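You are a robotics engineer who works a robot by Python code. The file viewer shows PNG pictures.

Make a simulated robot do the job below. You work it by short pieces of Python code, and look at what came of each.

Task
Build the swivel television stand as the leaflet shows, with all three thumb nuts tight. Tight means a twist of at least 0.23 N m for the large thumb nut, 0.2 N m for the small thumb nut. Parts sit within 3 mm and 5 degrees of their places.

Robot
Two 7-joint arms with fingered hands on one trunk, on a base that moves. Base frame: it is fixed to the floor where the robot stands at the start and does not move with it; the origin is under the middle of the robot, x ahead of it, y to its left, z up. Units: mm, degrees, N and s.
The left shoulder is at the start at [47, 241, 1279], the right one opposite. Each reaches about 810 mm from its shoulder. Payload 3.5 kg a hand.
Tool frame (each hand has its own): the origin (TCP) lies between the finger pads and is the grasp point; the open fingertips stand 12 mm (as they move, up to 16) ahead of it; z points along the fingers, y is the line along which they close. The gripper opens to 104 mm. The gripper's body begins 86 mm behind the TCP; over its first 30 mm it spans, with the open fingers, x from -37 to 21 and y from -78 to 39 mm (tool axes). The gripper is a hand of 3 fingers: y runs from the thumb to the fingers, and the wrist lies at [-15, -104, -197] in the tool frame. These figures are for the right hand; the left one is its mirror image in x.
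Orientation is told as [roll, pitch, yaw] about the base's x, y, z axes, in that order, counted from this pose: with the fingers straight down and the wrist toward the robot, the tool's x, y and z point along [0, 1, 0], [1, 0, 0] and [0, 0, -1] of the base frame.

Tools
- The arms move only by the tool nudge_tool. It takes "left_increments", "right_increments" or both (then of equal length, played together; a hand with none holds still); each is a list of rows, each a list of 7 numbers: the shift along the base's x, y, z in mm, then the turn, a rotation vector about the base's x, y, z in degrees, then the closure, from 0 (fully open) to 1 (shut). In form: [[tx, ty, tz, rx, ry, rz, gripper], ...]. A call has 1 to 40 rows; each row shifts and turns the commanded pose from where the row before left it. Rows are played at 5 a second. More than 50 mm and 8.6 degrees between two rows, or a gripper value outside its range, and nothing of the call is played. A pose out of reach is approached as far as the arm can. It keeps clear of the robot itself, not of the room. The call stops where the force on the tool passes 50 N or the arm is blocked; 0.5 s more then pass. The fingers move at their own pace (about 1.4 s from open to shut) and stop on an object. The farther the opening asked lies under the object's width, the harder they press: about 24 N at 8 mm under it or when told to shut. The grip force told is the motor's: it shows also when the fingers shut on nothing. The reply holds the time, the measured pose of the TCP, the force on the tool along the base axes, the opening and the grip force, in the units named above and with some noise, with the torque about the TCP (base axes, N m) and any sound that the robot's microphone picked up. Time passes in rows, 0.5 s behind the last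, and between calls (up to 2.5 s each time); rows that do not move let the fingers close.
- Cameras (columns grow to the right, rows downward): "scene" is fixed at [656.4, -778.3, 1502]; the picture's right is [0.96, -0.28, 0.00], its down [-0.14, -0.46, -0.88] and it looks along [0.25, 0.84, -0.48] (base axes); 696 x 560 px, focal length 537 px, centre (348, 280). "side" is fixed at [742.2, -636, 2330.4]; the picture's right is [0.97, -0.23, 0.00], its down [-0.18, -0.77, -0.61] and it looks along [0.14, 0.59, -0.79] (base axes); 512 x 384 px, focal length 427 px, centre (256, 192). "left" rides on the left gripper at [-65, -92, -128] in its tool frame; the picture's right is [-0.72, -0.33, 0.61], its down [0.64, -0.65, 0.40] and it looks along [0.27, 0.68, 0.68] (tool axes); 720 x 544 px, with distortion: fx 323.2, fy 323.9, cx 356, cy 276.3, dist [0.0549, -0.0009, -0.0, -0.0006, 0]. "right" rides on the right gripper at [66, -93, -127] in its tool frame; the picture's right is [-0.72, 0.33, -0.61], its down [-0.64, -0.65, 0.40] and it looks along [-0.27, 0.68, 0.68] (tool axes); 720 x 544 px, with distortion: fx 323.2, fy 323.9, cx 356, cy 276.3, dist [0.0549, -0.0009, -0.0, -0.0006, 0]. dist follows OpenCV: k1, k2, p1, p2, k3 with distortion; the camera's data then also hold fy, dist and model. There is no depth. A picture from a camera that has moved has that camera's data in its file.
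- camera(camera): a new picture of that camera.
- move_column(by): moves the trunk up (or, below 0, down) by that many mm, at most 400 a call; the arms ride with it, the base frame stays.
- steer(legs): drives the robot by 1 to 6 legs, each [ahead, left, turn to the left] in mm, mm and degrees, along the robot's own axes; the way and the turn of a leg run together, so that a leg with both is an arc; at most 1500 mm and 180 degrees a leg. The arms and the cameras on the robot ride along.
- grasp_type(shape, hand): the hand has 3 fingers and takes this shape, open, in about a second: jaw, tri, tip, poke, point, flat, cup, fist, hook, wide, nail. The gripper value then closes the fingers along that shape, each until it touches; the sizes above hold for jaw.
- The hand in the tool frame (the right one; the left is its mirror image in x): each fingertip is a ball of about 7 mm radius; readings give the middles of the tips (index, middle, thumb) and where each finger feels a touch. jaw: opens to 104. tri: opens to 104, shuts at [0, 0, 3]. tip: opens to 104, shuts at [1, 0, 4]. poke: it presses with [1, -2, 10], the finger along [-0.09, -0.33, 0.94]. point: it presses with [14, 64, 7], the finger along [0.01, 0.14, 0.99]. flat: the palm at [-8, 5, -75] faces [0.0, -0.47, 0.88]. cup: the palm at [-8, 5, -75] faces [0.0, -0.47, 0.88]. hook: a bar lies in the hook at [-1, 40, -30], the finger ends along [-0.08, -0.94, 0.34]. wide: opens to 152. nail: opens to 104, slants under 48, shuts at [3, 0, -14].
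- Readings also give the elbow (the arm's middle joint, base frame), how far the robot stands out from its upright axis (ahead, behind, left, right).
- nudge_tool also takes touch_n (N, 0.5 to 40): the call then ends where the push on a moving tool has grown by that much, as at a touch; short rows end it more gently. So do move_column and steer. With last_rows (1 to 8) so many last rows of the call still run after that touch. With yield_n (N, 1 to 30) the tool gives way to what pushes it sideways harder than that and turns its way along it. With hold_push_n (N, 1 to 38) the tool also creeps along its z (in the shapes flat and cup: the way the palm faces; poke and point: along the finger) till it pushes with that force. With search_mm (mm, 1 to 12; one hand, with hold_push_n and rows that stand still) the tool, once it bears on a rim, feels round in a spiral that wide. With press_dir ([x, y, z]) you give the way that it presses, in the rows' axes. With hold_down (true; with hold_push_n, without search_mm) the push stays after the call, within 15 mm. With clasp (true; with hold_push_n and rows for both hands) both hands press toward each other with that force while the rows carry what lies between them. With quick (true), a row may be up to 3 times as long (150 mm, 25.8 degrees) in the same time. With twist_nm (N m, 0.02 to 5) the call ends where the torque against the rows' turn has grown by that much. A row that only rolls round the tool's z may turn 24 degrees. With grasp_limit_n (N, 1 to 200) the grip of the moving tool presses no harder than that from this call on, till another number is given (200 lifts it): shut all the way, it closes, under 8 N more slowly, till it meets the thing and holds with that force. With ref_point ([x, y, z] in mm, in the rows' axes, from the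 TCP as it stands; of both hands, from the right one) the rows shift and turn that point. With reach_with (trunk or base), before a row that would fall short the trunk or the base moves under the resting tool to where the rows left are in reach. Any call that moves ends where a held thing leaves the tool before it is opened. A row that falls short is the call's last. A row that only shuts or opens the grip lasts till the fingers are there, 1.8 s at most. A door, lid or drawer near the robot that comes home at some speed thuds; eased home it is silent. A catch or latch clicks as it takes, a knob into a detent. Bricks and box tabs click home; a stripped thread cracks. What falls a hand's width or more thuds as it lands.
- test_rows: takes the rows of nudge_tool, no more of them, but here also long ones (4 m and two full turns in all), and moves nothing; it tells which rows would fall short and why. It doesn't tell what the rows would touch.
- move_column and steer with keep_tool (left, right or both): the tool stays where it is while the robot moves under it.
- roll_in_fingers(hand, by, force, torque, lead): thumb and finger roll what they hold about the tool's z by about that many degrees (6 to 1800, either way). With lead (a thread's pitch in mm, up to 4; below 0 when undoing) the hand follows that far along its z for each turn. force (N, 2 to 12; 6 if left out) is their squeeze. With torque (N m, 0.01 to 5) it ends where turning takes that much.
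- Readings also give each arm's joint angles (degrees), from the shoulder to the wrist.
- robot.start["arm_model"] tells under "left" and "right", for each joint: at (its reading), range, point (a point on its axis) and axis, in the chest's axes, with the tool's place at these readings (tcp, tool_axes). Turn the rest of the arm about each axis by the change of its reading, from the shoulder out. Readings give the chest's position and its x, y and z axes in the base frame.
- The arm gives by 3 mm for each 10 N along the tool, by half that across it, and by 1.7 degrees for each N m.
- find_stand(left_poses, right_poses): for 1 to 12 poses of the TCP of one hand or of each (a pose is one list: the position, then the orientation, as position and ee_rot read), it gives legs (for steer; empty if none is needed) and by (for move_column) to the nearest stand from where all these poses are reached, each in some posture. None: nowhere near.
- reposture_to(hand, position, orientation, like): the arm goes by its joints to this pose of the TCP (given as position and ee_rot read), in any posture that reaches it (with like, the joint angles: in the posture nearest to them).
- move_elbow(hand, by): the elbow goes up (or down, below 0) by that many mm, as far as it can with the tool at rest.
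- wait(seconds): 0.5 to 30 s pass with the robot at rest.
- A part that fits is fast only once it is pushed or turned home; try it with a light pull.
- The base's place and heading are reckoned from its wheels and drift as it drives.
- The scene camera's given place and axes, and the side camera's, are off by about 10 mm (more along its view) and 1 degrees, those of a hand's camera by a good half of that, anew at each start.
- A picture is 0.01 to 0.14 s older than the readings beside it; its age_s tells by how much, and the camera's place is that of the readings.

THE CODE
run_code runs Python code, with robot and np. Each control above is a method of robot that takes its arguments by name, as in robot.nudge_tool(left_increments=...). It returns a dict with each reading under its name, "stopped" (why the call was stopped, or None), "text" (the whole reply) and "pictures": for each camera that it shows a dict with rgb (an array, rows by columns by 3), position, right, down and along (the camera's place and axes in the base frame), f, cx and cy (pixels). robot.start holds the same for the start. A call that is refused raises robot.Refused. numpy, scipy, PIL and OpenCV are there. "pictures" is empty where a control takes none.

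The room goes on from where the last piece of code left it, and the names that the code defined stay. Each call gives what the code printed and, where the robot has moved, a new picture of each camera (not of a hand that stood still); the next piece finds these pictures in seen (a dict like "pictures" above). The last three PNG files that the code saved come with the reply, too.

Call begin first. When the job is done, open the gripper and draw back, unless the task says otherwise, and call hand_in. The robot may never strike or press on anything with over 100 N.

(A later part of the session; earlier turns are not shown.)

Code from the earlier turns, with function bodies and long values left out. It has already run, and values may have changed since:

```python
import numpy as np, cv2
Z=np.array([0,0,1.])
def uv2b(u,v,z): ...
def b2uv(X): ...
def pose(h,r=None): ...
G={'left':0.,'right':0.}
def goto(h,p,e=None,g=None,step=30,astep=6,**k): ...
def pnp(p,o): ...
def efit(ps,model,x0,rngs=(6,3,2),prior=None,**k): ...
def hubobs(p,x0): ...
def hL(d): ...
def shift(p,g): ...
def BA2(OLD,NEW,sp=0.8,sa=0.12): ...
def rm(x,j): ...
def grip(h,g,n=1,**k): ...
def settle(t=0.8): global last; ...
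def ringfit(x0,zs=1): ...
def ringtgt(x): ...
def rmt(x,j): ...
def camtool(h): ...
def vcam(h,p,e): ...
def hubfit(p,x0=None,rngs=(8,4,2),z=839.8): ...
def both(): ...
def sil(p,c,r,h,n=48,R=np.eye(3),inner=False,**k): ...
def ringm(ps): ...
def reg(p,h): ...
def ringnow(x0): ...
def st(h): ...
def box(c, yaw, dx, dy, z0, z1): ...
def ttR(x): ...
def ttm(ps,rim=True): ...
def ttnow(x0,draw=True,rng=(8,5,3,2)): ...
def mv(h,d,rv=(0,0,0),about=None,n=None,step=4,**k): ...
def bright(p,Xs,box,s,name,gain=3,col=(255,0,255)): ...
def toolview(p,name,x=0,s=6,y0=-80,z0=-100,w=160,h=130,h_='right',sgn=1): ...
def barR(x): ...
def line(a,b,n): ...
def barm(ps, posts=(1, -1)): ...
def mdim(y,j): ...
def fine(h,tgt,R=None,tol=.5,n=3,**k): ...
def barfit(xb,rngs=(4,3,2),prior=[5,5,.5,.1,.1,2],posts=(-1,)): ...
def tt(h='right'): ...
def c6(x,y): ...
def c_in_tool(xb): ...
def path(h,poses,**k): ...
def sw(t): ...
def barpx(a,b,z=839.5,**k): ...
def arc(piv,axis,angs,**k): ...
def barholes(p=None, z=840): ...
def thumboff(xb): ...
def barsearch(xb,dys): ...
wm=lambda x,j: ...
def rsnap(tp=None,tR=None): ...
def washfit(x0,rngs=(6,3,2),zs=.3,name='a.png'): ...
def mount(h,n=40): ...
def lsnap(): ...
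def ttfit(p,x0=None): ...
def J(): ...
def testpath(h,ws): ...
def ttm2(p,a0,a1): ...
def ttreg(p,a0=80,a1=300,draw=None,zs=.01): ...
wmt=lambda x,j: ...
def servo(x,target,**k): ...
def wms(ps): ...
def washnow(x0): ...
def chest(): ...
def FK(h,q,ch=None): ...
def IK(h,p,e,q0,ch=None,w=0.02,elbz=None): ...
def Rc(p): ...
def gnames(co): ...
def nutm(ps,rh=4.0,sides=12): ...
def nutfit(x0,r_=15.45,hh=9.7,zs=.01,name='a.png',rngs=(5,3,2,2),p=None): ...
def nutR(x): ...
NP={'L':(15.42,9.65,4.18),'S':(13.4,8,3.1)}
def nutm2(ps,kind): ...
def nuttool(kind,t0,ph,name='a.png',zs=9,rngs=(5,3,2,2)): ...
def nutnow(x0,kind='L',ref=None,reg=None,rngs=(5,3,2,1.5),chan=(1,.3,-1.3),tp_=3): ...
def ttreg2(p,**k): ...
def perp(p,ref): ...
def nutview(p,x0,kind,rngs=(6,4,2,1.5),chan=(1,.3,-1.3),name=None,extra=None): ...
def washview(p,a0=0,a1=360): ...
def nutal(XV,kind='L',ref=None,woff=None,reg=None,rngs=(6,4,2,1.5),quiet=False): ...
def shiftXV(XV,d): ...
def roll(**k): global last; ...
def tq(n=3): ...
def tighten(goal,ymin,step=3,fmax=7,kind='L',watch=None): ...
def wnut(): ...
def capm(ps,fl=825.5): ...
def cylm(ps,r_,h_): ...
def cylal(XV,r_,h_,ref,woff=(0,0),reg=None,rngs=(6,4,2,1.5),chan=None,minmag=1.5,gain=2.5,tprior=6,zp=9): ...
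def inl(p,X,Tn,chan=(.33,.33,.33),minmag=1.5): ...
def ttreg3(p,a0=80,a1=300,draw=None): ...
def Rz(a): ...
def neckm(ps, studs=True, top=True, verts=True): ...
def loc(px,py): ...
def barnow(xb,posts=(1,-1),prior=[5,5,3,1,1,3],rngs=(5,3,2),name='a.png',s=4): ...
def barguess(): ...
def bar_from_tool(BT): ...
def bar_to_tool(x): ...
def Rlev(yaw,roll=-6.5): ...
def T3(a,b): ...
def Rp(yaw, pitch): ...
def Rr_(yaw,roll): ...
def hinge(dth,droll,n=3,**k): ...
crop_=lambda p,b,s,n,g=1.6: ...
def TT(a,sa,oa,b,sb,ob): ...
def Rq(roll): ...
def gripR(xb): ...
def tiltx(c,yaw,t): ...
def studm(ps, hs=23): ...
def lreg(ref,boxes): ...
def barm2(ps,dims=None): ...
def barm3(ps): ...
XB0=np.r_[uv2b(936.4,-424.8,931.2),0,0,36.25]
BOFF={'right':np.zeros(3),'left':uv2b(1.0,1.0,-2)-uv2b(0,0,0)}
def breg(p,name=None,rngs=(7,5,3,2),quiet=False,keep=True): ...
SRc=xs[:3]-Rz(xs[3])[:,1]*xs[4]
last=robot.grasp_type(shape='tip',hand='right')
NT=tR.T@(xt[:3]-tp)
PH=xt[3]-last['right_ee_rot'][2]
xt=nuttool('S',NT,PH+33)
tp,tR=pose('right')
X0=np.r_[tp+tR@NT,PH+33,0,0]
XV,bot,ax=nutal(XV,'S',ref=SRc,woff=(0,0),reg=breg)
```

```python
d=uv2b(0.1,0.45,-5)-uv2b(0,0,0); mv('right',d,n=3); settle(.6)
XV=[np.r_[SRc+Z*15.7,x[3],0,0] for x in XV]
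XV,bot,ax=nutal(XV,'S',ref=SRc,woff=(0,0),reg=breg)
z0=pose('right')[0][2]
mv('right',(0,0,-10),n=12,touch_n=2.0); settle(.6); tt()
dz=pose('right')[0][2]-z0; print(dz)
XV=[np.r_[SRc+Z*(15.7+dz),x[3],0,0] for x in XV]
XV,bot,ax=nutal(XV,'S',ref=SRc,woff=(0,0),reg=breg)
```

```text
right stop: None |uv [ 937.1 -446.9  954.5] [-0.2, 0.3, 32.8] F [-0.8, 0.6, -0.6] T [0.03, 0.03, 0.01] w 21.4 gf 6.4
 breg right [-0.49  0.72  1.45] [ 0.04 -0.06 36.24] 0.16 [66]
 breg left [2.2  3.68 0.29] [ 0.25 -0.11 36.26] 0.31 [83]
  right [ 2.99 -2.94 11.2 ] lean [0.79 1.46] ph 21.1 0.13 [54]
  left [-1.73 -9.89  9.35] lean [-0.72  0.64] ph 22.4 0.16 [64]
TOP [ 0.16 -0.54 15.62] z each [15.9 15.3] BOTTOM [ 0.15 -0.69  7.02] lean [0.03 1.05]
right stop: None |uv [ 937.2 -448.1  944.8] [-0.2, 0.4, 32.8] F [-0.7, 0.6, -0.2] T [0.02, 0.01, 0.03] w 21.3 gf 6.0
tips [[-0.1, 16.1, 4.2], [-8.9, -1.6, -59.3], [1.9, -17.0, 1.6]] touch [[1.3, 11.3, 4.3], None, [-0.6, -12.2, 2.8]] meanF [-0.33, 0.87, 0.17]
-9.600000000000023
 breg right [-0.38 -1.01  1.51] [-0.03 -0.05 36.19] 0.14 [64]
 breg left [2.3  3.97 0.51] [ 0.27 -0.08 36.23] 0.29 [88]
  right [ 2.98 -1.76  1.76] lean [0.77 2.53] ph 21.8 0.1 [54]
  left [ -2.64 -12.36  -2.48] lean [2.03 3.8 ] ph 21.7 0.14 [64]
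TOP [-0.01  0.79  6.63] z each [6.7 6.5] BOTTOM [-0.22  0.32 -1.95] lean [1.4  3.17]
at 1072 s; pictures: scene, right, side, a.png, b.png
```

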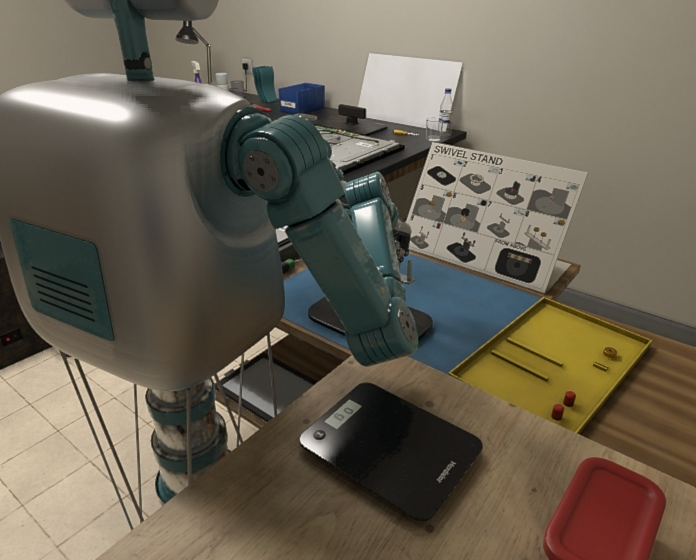

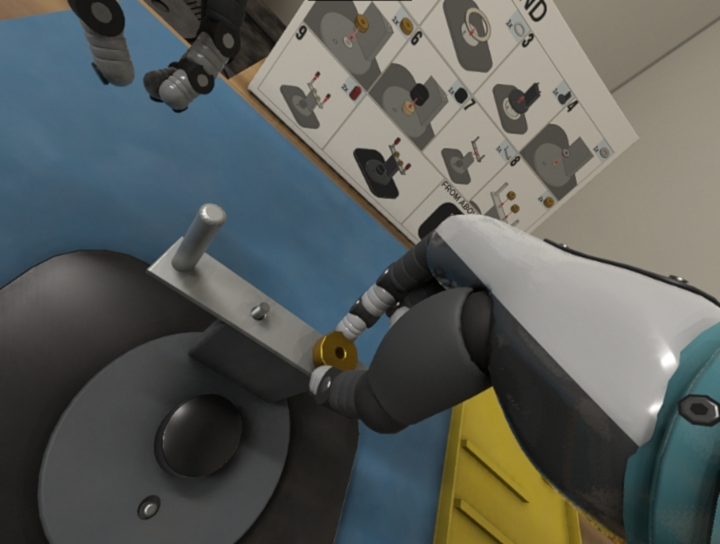

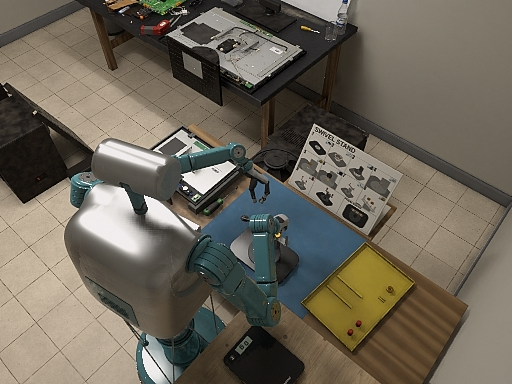

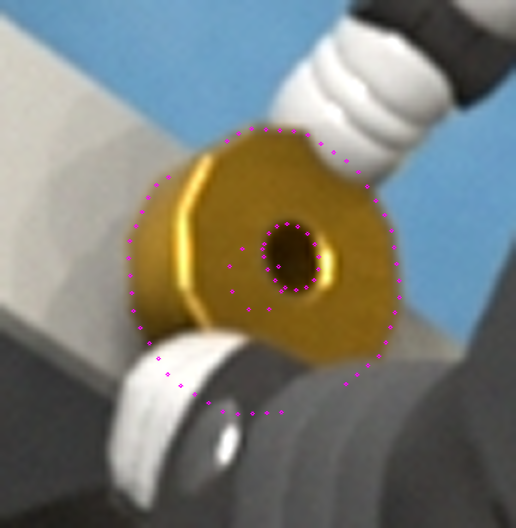

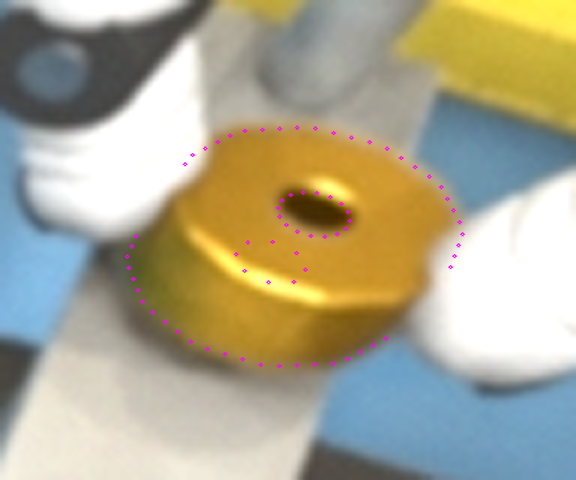

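```python
z0=pose('right')[0][2]
mv('right',(0,0,-4),n=8,touch_n=1.6); settle(.8); tt()
dz=pose('right')[0][2]-z0; print(dz)
XV=[np.r_[SRc+Z*(6.6+dz*.5),x[3],0,0] for x in XV]
XV,bot,ax=nutal(XV,'S',ref=SRc,woff=(0,0),reg=breg)
```

```text
right stop: stopped in row 3 (right hand): the force on the tool changed by as much as was asked; the  |uv [ 937.1 -448.   944.7] [-0.2, 0.4, 32.8] F [0.5, -1.0, 0.7] T [-0.01, -0.03, 0.01] w 21.4 gf 6.3
tips [[-0.1, 16.1, 4.2], [-8.9, -1.6, -59.3], [1.9, -17.0, 1.6]] touch [[0.7, 11.0, 4.5], None, [0.2, -12.0, 1.9]] meanF [0.11, 0.3, 0.37]
-0.1999999999999318
 breg right [-0.2  -0.97  1.1 ] [ 0.01 -0.03 36.2 ] 0.14 [67]
 breg left [2.29 4.17 0.77] [ 0.18 -0.01 36.25] 0.28 [89]
  right [ 2.74 -1.77  2.25] lean [1.14 2.66] ph 21.8 0.12 [53]
  left [ -2.59 -12.05  -2.32] lean [1.83 3.32] ph 22.3 0.16 [64]
TOP [-0.07  0.63  6.65] z each [6.9 6.4] BOTTOM [-0.29  0.18 -1.93] lean [1.48 2.99]
at 1073 s; pictures: scene, side, a.png, b.png
```

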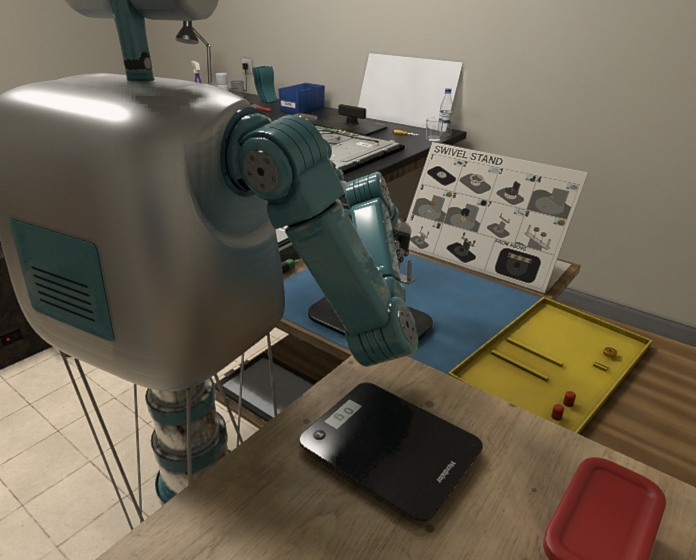

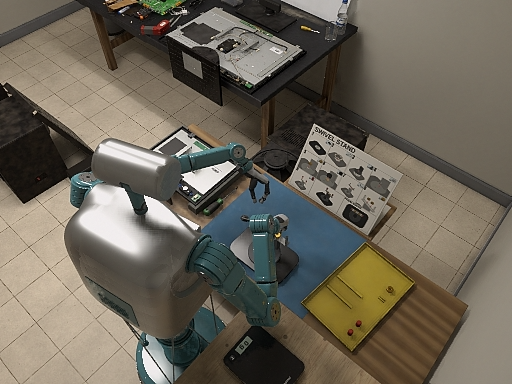

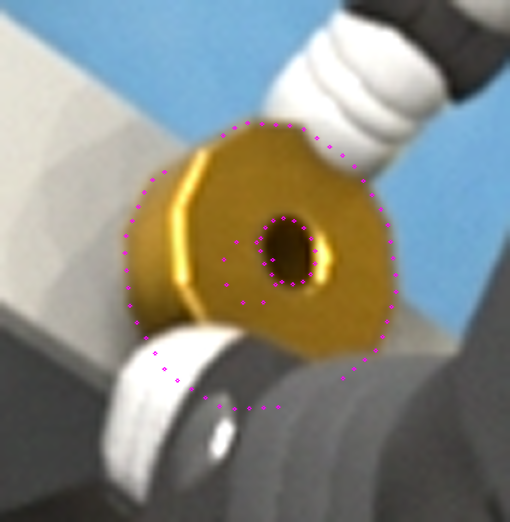

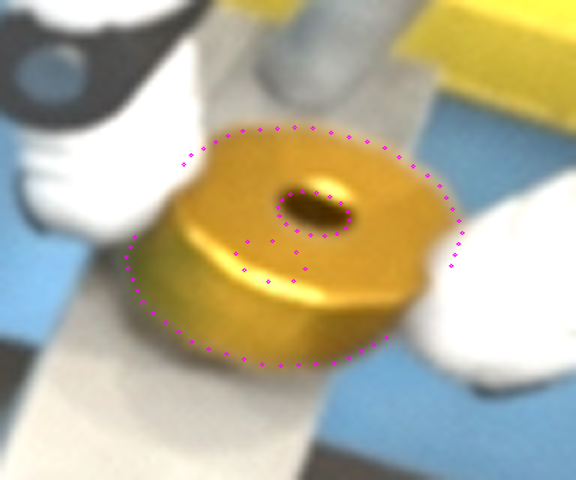

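```python
r=roll(by=180,force=6,lead=1.5,torque=0.05); print(r['text'][:400]); settle(.6); st('right'); tt()
def nutz(z,ref):
    global XV
    best=None
    a=breg(rsnap(),quiet=True)
    for ph in (0,10,20):
        x,ax,e,n=nutview(a,np.r_[ref+Z*z,ph,0,0],'S')
        if best is None or e<best[1]: best=(x,e)
    XV=[np.r_[ref+Z*z,best[0][3],0,0]]*2
    XV,bot,ax=nutal(XV,'S',ref=ref,woff=(0,0),reg=lambda p:breg(p,quiet=True))
nutz(6,SRc)
```

```text
{'stopped': None, 'time_s': 1086.2, 'right_position': [1020.6, 188.5, 944.8], 'right_ee_rot': [-0.2, 0.4, 32.8], 'right_force': [-0.3, -0.1, -0.6], 'right_wrist_torque': [-0.03, -0.01, 0.0], 'right_grip_width': 27.1, 'right_grip_force': 0.1, 'right_fingertips': [[4.1, 20.3, 3.7], [-8.6, -3.1, -51.6], [-4.3, -22.4, 3.0]], 'fingers rolled': 182.0, 'strokes': 6}
time_s: 1086.2
left_position: [985.3, 366.0, 937.7]
left_ee_rot: [-33.8, 12.8, -1.1]
left_force: [0.1, -0.5, -0.1]
left_wrist_torque: [-0.01, -0.01, -0.01]
left_grip_width: 10.4
left_grip_force: 0.1
left_shape: jaw
left_fingertips: [[-6.0, 11.2, 3.7], [10.5, 11.8, 3.9], [0.7, -12.7, 2.9]]
left_joint angles: [67.5, -9.5, -57.2, 30.7, 81.2, -66.0, -7.7]
left_elbow: [655.3, 414.8, 1162.2]
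right_posit
right stop: None |uv [ 936.6 -447.5  944.9] [-0.1, 0.4, 32.7] F [0.1, 0.8, 0.5] T [0.01, 0.0, -0.01] w 29.4 gf 0.0
tips [[0.4, 21.2, 3.9], [-9.0, -4.3, -47.6], [-0.7, -21.8, 3.0]] touch None meanF [-0.27, 0.08, -0.4]
  right [ 2.28 -1.6   2.24] lean [-0.97  1.6 ] ph 3.1 0.1 [61]
  left [-2.01 -9.19 -0.97] lean [1.48 2.28] ph 4.0 0.14 [64]
TOP [-0.09  0.4   5.91] z each [6.2 5.7] BOTTOM [-0.13  0.11 -2.69] lean [0.26 1.94]
at 1087 s; pictures: scene, right, side, a.png, b.png
```

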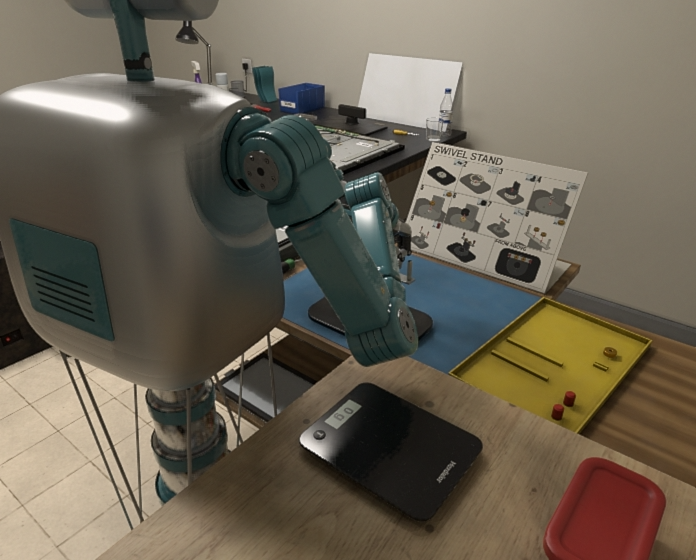

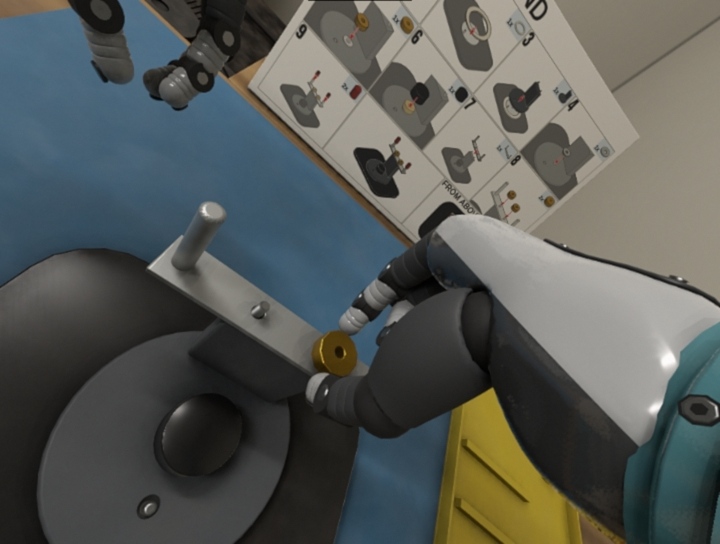

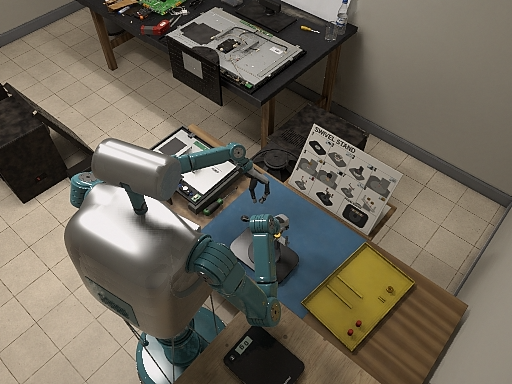

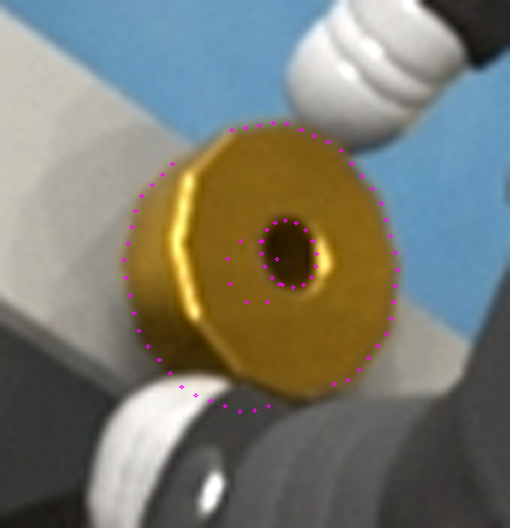

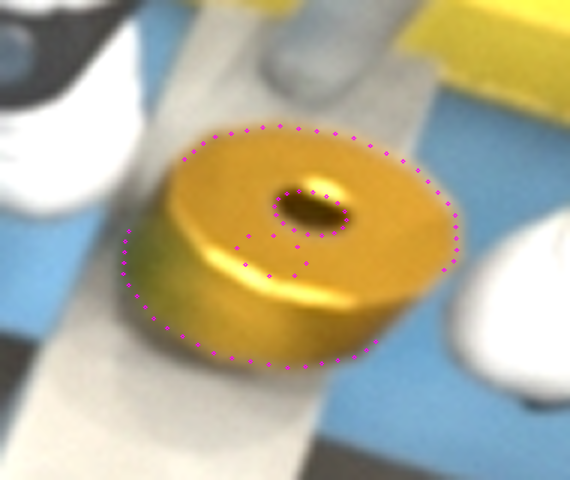

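```python
r=roll(by=360,force=6,lead=1.5,torque=0.05); settle(.6); st('right'); tt()
nutz(4.5,SRc)
```

```text
{'stopped': None, 'time_s': 1109.5, 'right_position': [1018.8, 188.1, 943.6], 'right_ee_rot': [-0.3, 0.4, 32.8], 'right_force': [0.4, -0.3, -0.5], 'right_mean force': [0.09, 0.32, -0.01], 'right_wrist_torque': [0.0, 0.0, -0.03], 'right_grip_width': 23.2, 'right_grip_force': 0.1, 'right_fingertips': [[7.4, 19.1, 4.2], [-7.6, -2.4, -50.5], [-6.7, -20.5, 3.4]], 'fingers rolled': 362.0, 'strokes': 10}
right stop: None |uv [ 934.8 -446.6  943.7] [-0.3, 0.4, 32.8] F [-1.2, 0.0, 0.7] T [0.01, -0.01, -0.03] w 27.6 gf 0.0
tips [[1.4, 21.5, 3.9], [-9.3, -3.6, -47.4], [0.6, -24.0, 3.7]] touch None meanF [0.1, 0.23, -0.05]
  right [ 2.88 -1.91 -0.18] lean [-1.66  1.99] ph 7.0 0.12 [62]
  left [-1.87 -9.13 -2.26] lean [1.45 2.17] ph 6.6 0.15 [64]
TOP [0.05 0.48 4.46] z each [4.5 4.4] BOTTOM [ 0.07  0.17 -4.13] lean [-0.1   2.08]
at 1110 s; pictures: scene, side, a.png, b.png
```

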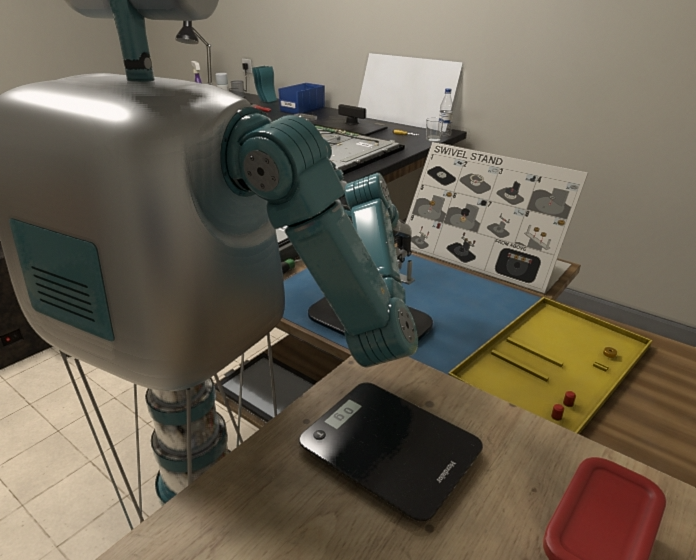

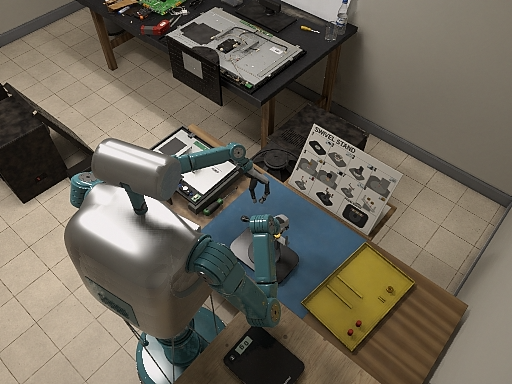

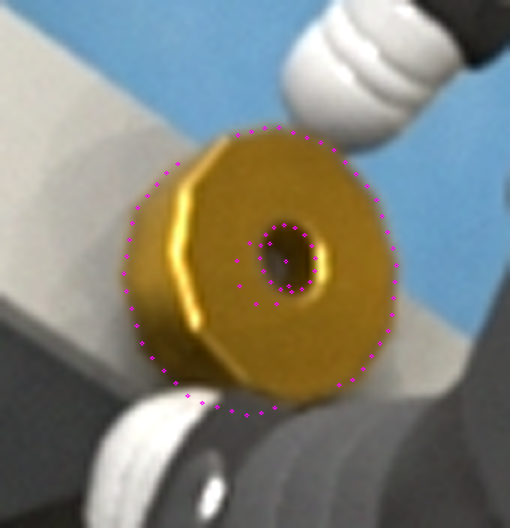

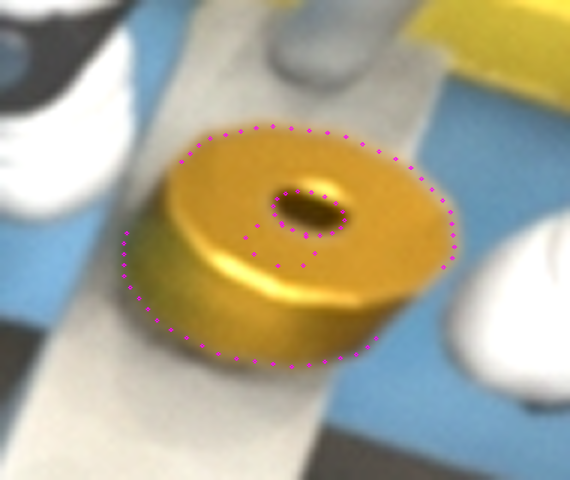

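```python
r=roll(by=400,force=6,lead=1.5,torque=0.05); settle(.6); st('right'); tt()
nutz(3.2,SRc)
```

```text
{'stopped': None, 'time_s': 1136.8, 'right_position': [1022.0, 188.0, 940.6], 'right_ee_rot': [-0.3, 0.4, 32.8], 'right_force': [0.1, -0.3, -0.4], 'right_mean force': [-0.34, -0.45, 0.19], 'right_wrist_torque': [-0.01, -0.01, 0.02], 'right_grip_width': 24.9, 'right_grip_force': 0.1, 'right_fingertips': [[6.3, 19.4, 4.1], [-9.7, -2.0, -52.0], [-6.3, -19.7, 2.8]], 'fingers rolled': 404.0, 'strokes': 12}
right stop: None |uv [ 937.4 -448.7  940.6] [-0.3, 0.4, 32.8] F [0.4, -1.0, 1.2] T [0.02, -0.01, 0.01] w 26.5 gf 0.0
tips [[-0.1, 20.8, 3.4], [-9.8, -3.8, -46.9], [-0.8, -22.2, 2.9]] touch None meanF [-0.2, 0.18, 0.09]
  right [ 2.72 -1.86 -1.3 ] lean [-1.27  1.99] ph 3.5 0.1 [61]
  left [-1.88 -9.09 -3.99] lean [1.72 1.94] ph 3.9 0.11 [64]
TOP [0.02 0.41 2.92] z each [3.1 2.7] BOTTOM [-0.02  0.12 -5.67] lean [0.22 1.97]
at 1137 s; pictures: scene, side, a.png, b.png
```

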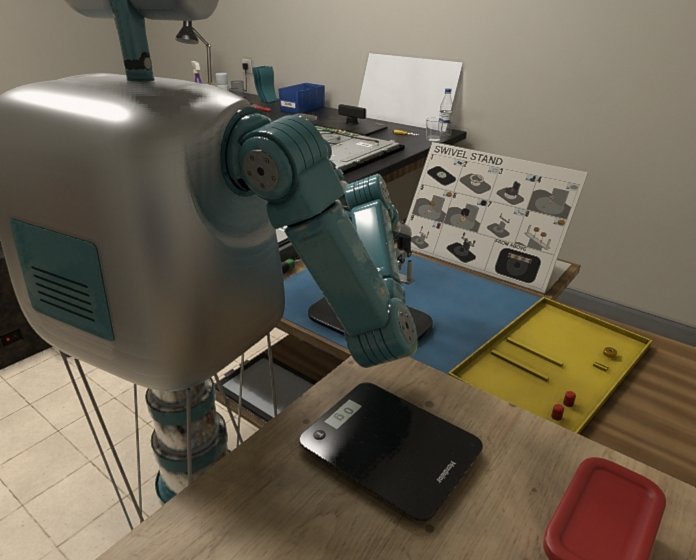

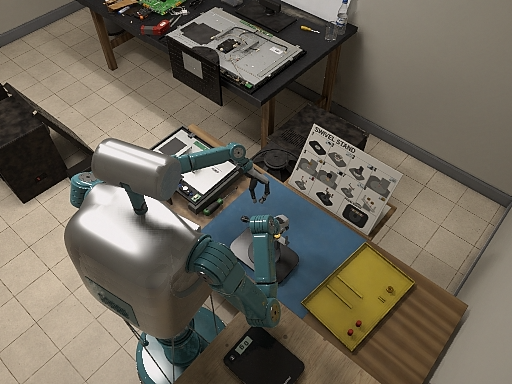

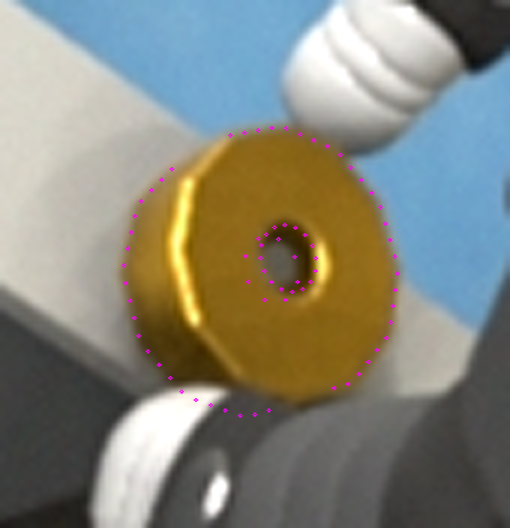

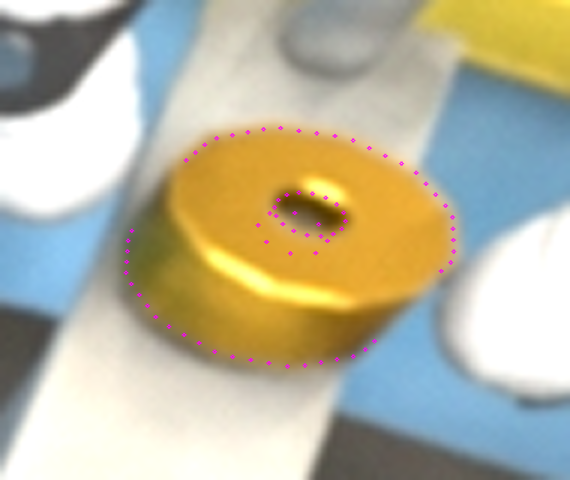

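```python
r=roll(by=360,force=6,lead=1.5,torque=0.05); settle(.6); st('right'); tt()
nutz(2.2,SRc)
```

```text
{'stopped': 'the twist at the wrist rose to the torque asked for', 'time_s': 1148.5, 'right_position': [1021.0, 187.9, 940.4], 'right_ee_rot': [-0.1, 0.2, 32.9], 'right_force': [1.0, 0.3, -0.6], 'right_mean force': [-0.05, 0.11, -0.05], 'right_wrist_torque': [0.01, 0.02, 0.0], 'right_grip_width': 28.6, 'right_grip_force': 0.0, 'right_fingertips': [[-0.1, 20.8, 3.4], [-9.2, -2.6, -51.5], [-0.2, -22.9, 2.8]], 'fingers rolled': 140.0, 'strokes': 4}
right stop: None |uv [ 936.5 -448.1  940.3] [-0.1, 0.2, 32.9] F [-0.3, -0.6, -0.5] T [0.0, 0.0, 0.0] w 28.7 gf 0.0
tips [[-0.1, 20.8, 3.4], [-8.8, -2.8, -48.3], [0.3, -22.1, 2.9]] touch None meanF [-0.08, 0.19, 0.32]
  right [ 2.64 -1.7  -1.4 ] lean [-1.65  2.04] ph 23.1 0.1 [61]
  left [-1.71 -8.85 -3.95] lean [1.84 1.97] ph 23.8 0.12 [64]
TOP [0.07 0.41 2.66] z each [2.8 2.5] BOTTOM [ 0.06  0.11 -5.93] lean [0.09 2.01]
at 1149 s; pictures: scene, side, a.png, b.png
```

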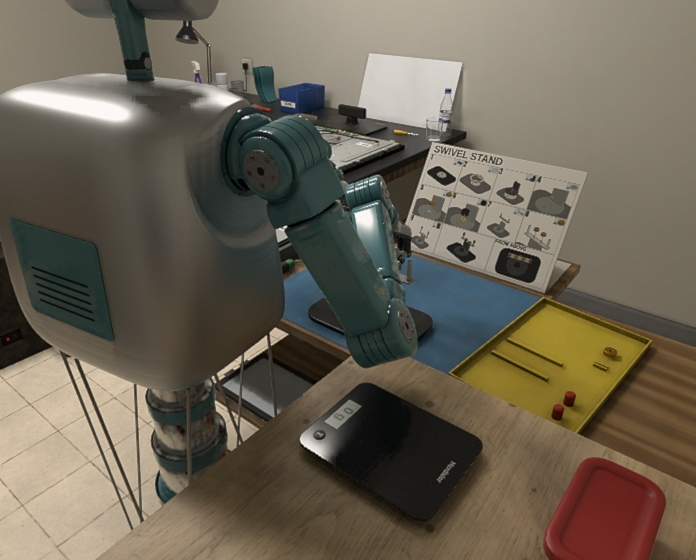

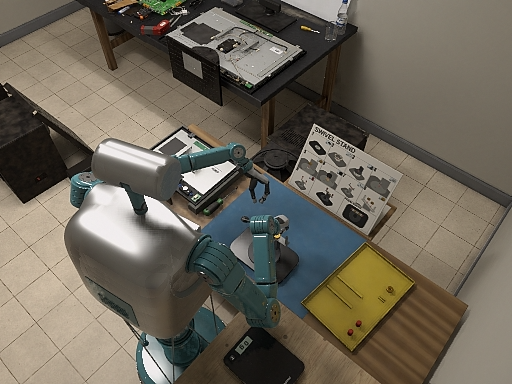

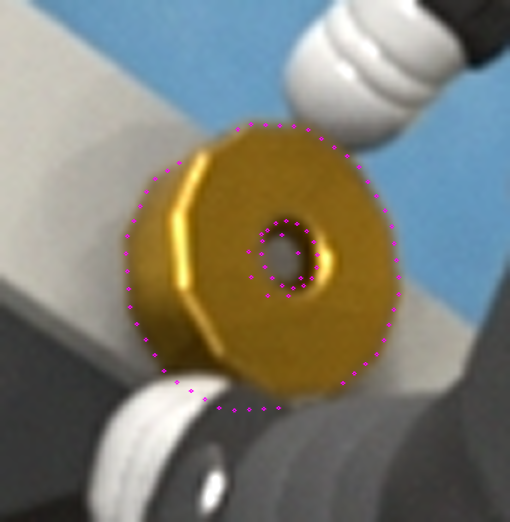

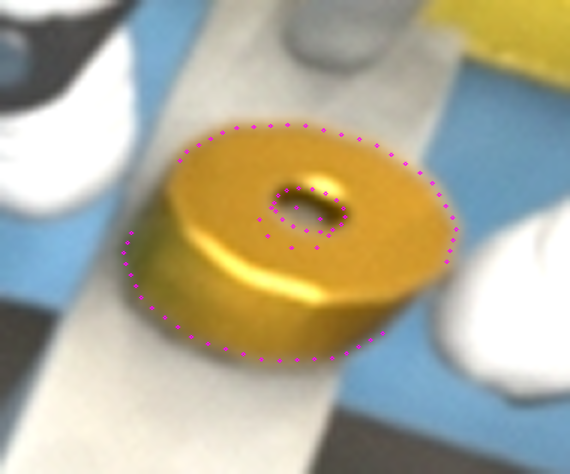

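```python
tp,tR=pose('right'); TS=tp.copy(); print(b2uv(TS))
grip('right',0.6,1)
mv('right',(0,0,28),n=5)
last=robot.grasp_type(shape='tri',hand='right'); G['right']=0
grip('right',0.62,1); tt()
for y0,y1 in ((60,5),(50,0)):
    testpath('right',[(TS+Z*20,[0,0,y0]),(TS,[0,0,y0]),(TS,[0,0,y1])])
```

```text
[ 936.45 -448.11  940.3 ]
right stop: None |uv [ 936.5 -448.1  940.3] [-0.1, 0.2, 32.9] F [0.4, 0.5, 0.5] T [-0.03, 0.01, 0.01] w 41.0 gf 0.1
right stop: None |uv [ 937.7 -448.1  970.4] [-0.1, 0.1, 32.9] F [-0.3, -0.3, 0.0] T [0.01, -0.01, 0.01] w 41.8 gf 0.0
right stop: None |uv [ 937.6 -448.1  970.1] [-0.1, 0.2, 32.9] F [-1.1, -0.1, 0.5] T [0.02, -0.03, -0.02] w 39.2 gf 0.1
tips [[9.1, 27.0, 4.1], [-8.7, 27.6, 4.3], [0.2, -26.6, 2.5]] touch None meanF [-0.21, -0.15, 0.12]
every row is in reach
every row is in reach
at 1154 s; pictures: scene, right, side
```

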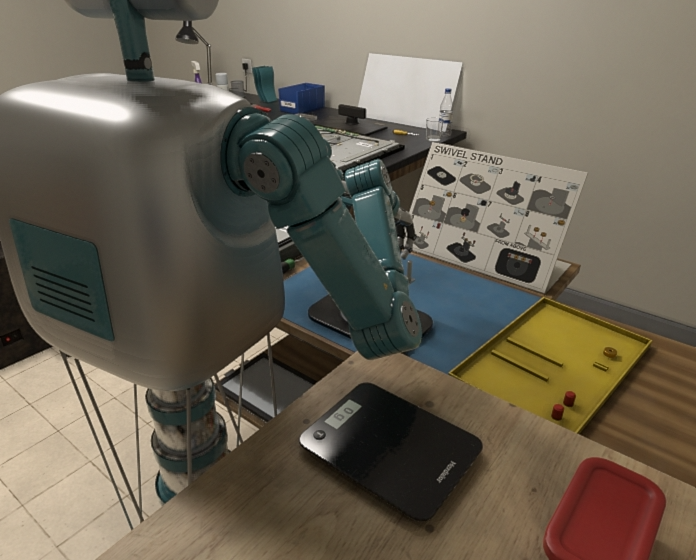

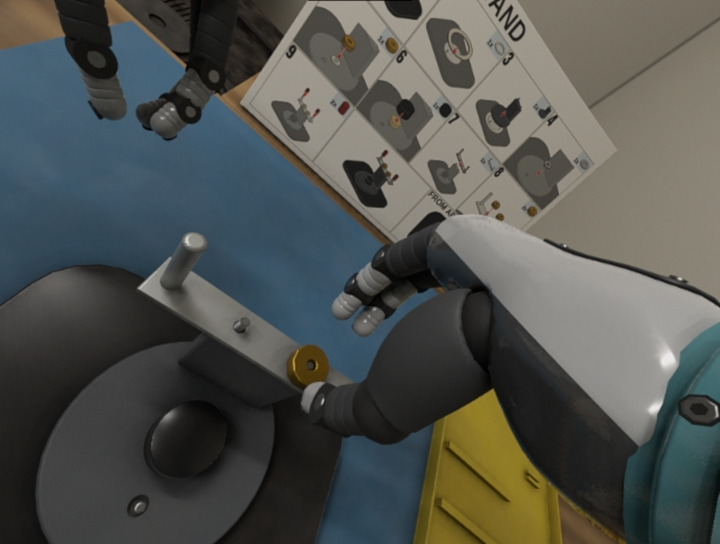

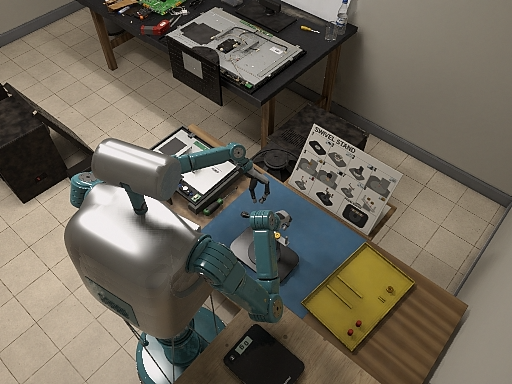

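```python
goto('right',TS+Z*16,[0,0,38.5],step=6,astep=3); settle(.6)
mv('right',(0,0,-14.5),n=8,touch_n=2.5); settle(.8); tt()
def nutT(ph,t0=(-1.4,-0.5,-0.3),name='a.png'):
    p=rsnap(); tp,tR=pose('right')
    x,ax,e,n=nutview(p,np.r_[tp+tR@np.array(t0),ph,0,0],'S',name=name)
    a=breg(p,quiet=True); 
    print('nut tool',tR.T@(x[:3]-tp),'ph',round(x[3],1),e,n,'| by bar',tR.T@(NREF+Z*2.66+BOFF['right']-tp)); return x
NREF=SRc
x=nutT(23.5)
```

```text
right stop: None |uv [ 936.7 -446.9  954.2] [0.1, 0.0, 38.4] F [-0.4, -0.3, 0.8] T [-0.01, 0.0, -0.02] w 39.2 gf 0.2
right stop: None |uv [ 936.8 -447.6  941.5] [0.1, 0.0, 38.5] F [-0.1, -0.1, -0.2] T [-0.02, 0.02, -0.02] w 39.2 gf 0.1
tips [[9.1, 27.0, 4.1], [-8.7, 27.6, 4.3], [0.2, -26.6, 2.5]] touch None meanF [0.0, -0.2, 0.18]
nut tool [-1.6   1.77  0.61] ph 22.5 0.09 [64] | by bar [ 0.1  -0.72 -3.51]
at 1158 s; pictures: scene, right, side, a.png
```

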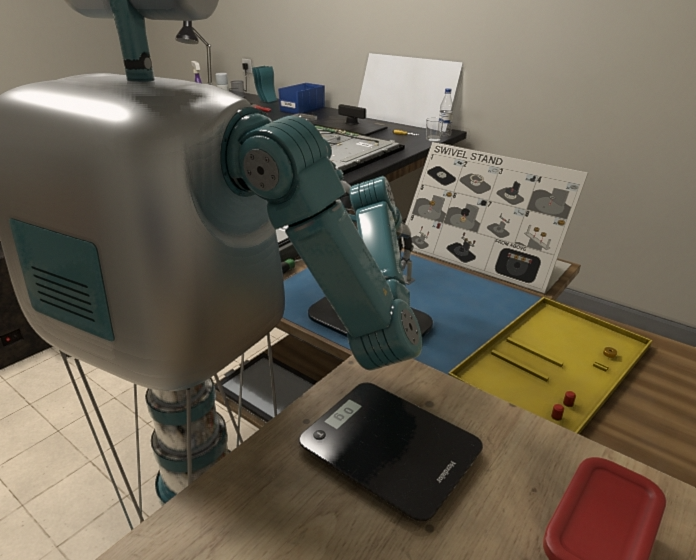

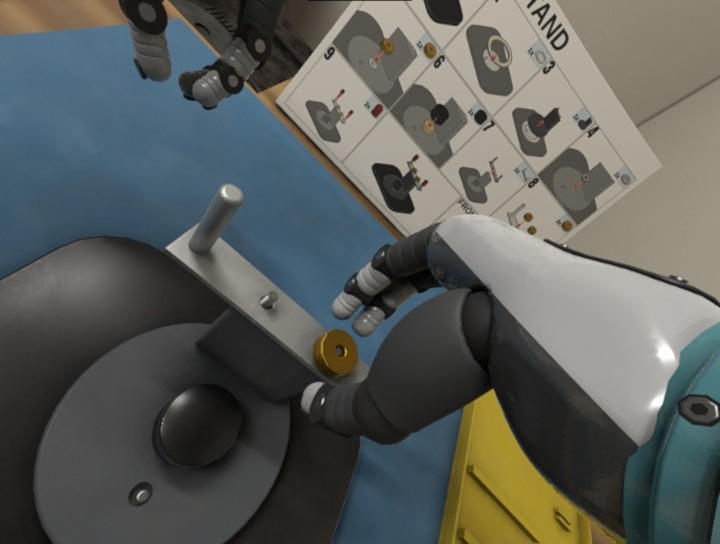

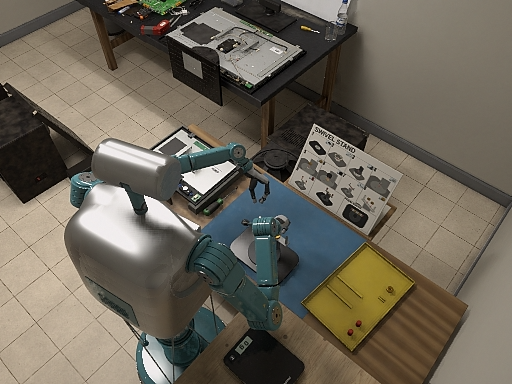

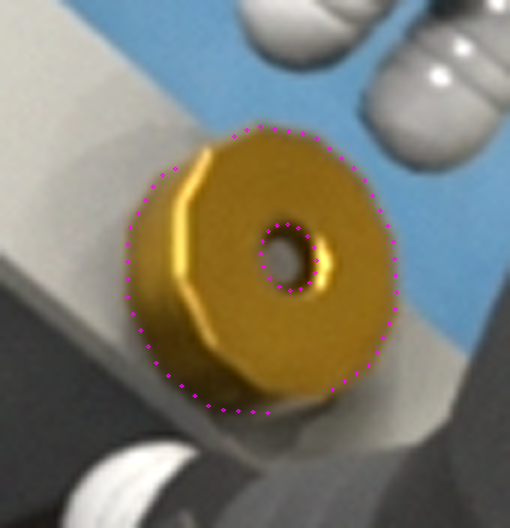

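```python
tp,tR=pose('right'); mv('right',tR[:,0]*0.6+tR[:,1]*0.5)
T0,F0=tq(3); print('free',T0,F0)
grip('right',1.0,1,grasp_limit_n=8); grip('right',1.0,3,grasp_limit_n=8); tt()
grip('right',1.0,3,grasp_limit_n=20); tt()
print(tq(3)); x=nutT(22.5)
```

```text
right stop: None |uv [ 936.7 -447.2  940.3] [0.0, 0.0, 38.5] F [-0.1, 1.0, 0.0] T [0.01, -0.01, 0.0] w 39.2 gf 0.1
free [-0.   -0.   -0.02] [0.   0.03 0.42]
right stop: None |uv [ 936.8 -446.8  940.2] [0.2, -0.1, 38.3] F [0.7, -0.3, 0.3] T [-0.01, -0.01, -0.01] w 16.4 gf 6.4
right stop: None |uv [ 936.6 -446.6  940. ] [0.1, -0.1, 38.5] F [-0.1, -0.5, -0.3] T [-0.02, 0.0, 0.01] w 17.6 gf 7.8
tips [[8.4, 13.3, 4.5], [-8.9, 14.2, 4.0], [-0.2, -18.0, 2.9]] touch [[7.2, 9.4, 3.7], [-6.2, 9.3, 4.3], [0.4, -12.6, 3.2]] meanF [0.04, 0.09, 0.22]
right stop: None |uv [ 936.7 -446.9  940. ] [0.1, -0.1, 38.5] F [-0.5, -0.4, -0.3] T [0.04, 0.0, 0.03] w 15.6 gf 14.1
tips [[9.4, 12.7, 3.8], [-9.0, 13.4, 3.8], [-1.3, -18.0, 3.1]] touch [[6.7, 9.7, 3.6], [-6.9, 9.0, 4.6], [0.3, -13.1, 3.0]] meanF [0.2, -0.16, 0.09]
(array([ 0.01, -0.02,  0.03]), array([ 0.3 , -0.38,  0.02]))
nut tool [-3.33  2.31  2.37] ph 29.6 0.17 [54] | by bar [-0.66 -1.26 -3.45]
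at 1166 s; pictures: scene, right, side, a.png
```

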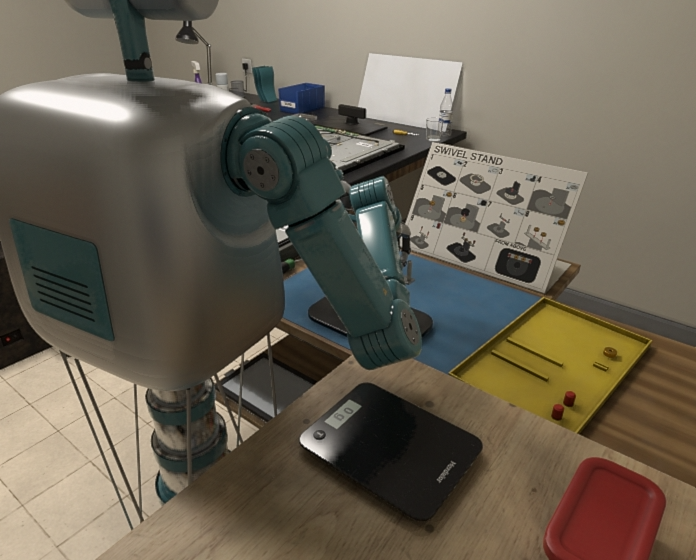

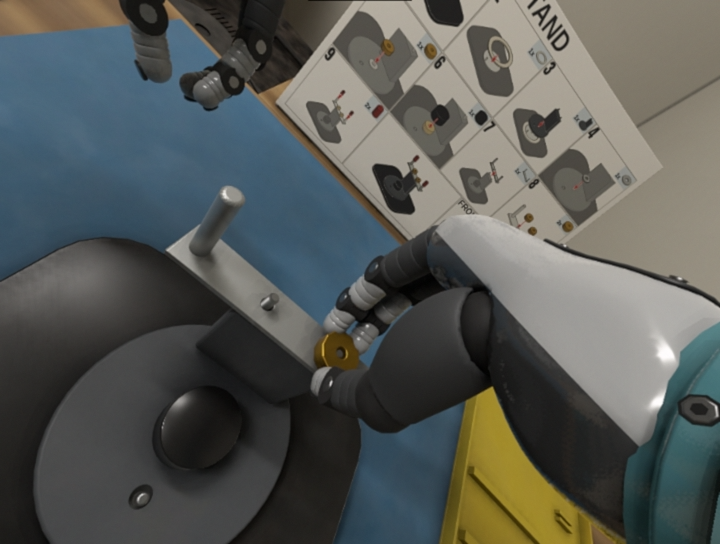

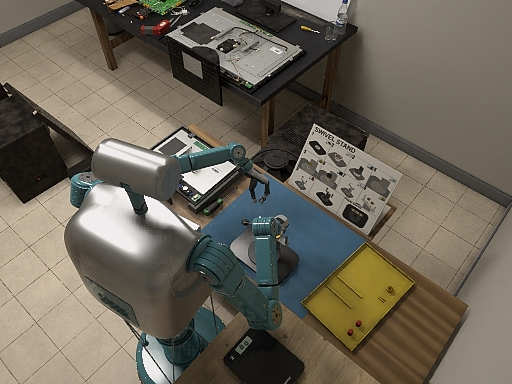

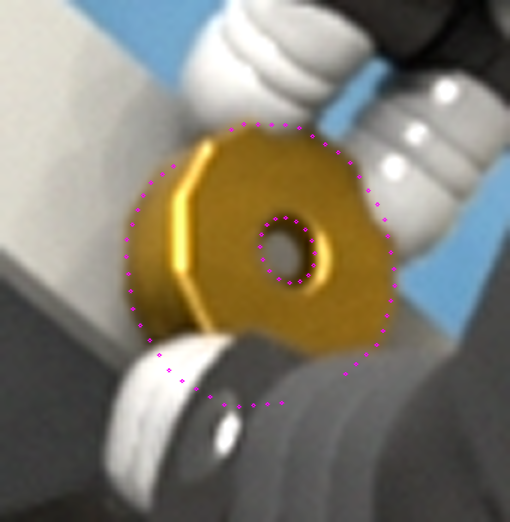

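```python
st('right')
WS={'ph':23.5}
def watch():
    p=lsnap(); x0=XB0.copy(); x0[:3]+=BOFF['left']
    x,e,n=efit([p],barm3([p]),x0,rngs=(4,2),prior=[3,3,3,.3,.3,2])
    Rr=barR(XB0)@barR(x).T; q=dict(p); q['position']=XB0[:3]+Rr@(p['position']-x[:3])
    for k in ('right','down','along'): q[k]=Rr@p[k]
    best=None
    for dp in (0,-5):
        xx,ax,e2,n=nutview(q,np.r_[NREF+uv2b(-1.7,-8.8,-4)-uv2b(0,0,0),WS['ph']+dp,0,0],'S',rngs=(3,2,1.5))
        if best is None or e2<best[1]: best=(xx,e2)
    WS['ph']=best[0][3]
    return 'bar yaw %.2f'%x[5], 'nut ph %.1f (%.2f)'%(best[0][3],best[1])
print(watch())
tighten(0.235,14,step=3,fmax=6,watch=watch); tt()
```

```text
right stop: None |uv [ 936.7 -446.8  940. ] [0.1, -0.1, 38.5] F [0.1, 0.1, -0.3] T [0.01, -0.01, 0.01] w 15.8 gf 13.7
('bar yaw 35.70', 'nut ph 24.9 (0.15)')
yaw 35.6 T [ 0.02 -0.01  0.01] F [-0.2 -0.2  0.1] w 14.6 None [] ('bar yaw 35.69', 'nut ph 25.6 (0.11)')
yaw 32.8 T [-0.01  0.01  0.03] F [0.3 0.1 0.2] w 15.8 None [] ('bar yaw 35.65', 'nut ph 25.7 (0.15)')
yaw 29.9 T [ 0.01 -0.04  0.07] F [-0.5  0.6  0.3] w 14.5 None [] ('bar yaw 35.61', 'nut ph 25.1 (0.14)')
yaw 26.8 T [ 0.01 -0.03  0.1 ] F [-0.9  1.8 -0.1] w 14.1 None [] ('bar yaw 35.54', 'nut ph 24.9 (0.15)')
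yaw 24.0 T [ 0.03 -0.01  0.12] F [-0.7  3.7  0. ] w 14.0 None [] ('bar yaw 35.47', 'nut ph 24.9 (0.13)')
yaw 20.9 T [ 0.01 -0.04  0.15] F [-0.6  3.1  0.1] w 14.0 None [] ('bar yaw 35.39', 'nut ph 24.9 (0.13)')
yaw 18.3 T [ 0.01 -0.01  0.14] F [-1.3  3.7 -0. ] w 14.5 None [] ('bar yaw 35.29', 'nut ph 23.1 (0.14)')
yaw 15.1 T [0.03 0.   0.17] F [-0.8  3.8  0.2] w 14.0 None [] ('bar yaw 35.25', 'nut ph 21.3 (0.16)')
range end
tips [[8.7, 11.3, 4.3], [-8.2, 14.9, 2.9], [-0.3, -16.7, 3.2]] touch [[5.8, 8.1, 4.1], [-6.8, 10.3, 3.8], [0.0, -11.6, 2.3]] meanF [-0.21, 3.68, 0.08]
at 1179 s; pictures: scene, right, side
```

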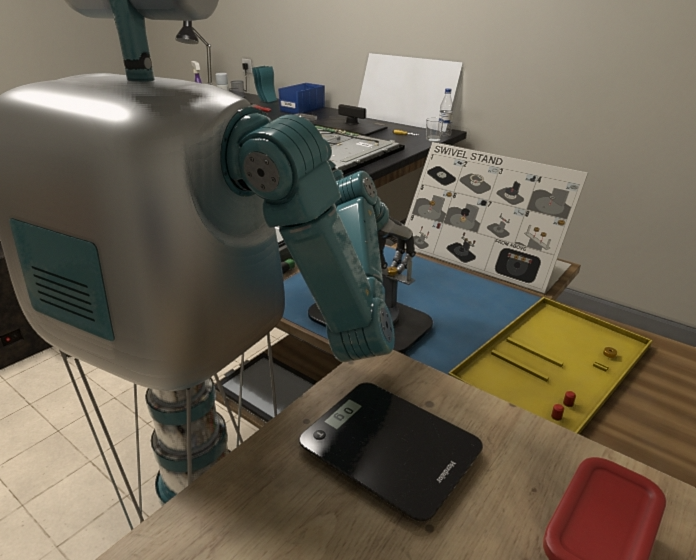

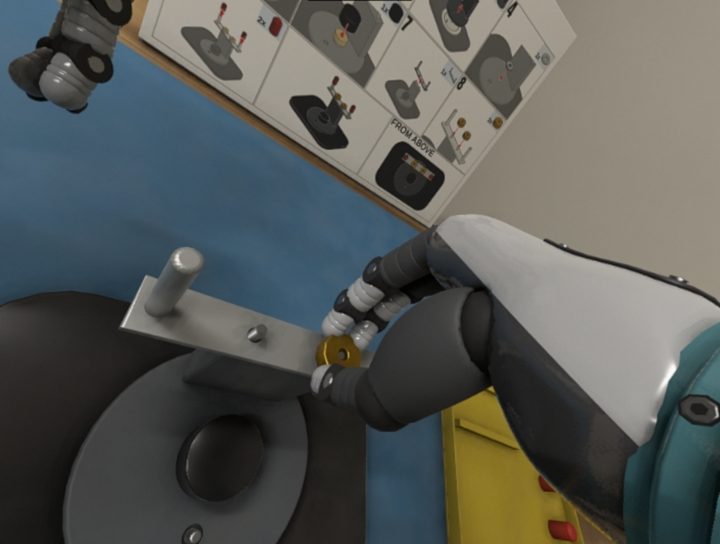

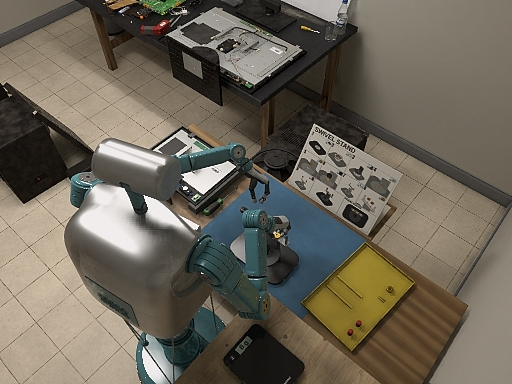

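```python
J(); st('right')
tp,tR=pose('right')
testpath('right',[(tp,[0,0,-5])])
```

```text
elbow [ 654. -582.  998.] [9.5, 19.7, -19.0, 129.7, -9.2, -104.9, 49.6]
right stop: None |uv [ 936.7 -445.8  940.4] [-0.2, -0.1, 15.1] F [-0.1, 3.8, 1.1] T [0.04, 0.0, 0.18] w 14.0 gf 19.6
every row is in reach
at 1179 s; pictures: scene, side
```

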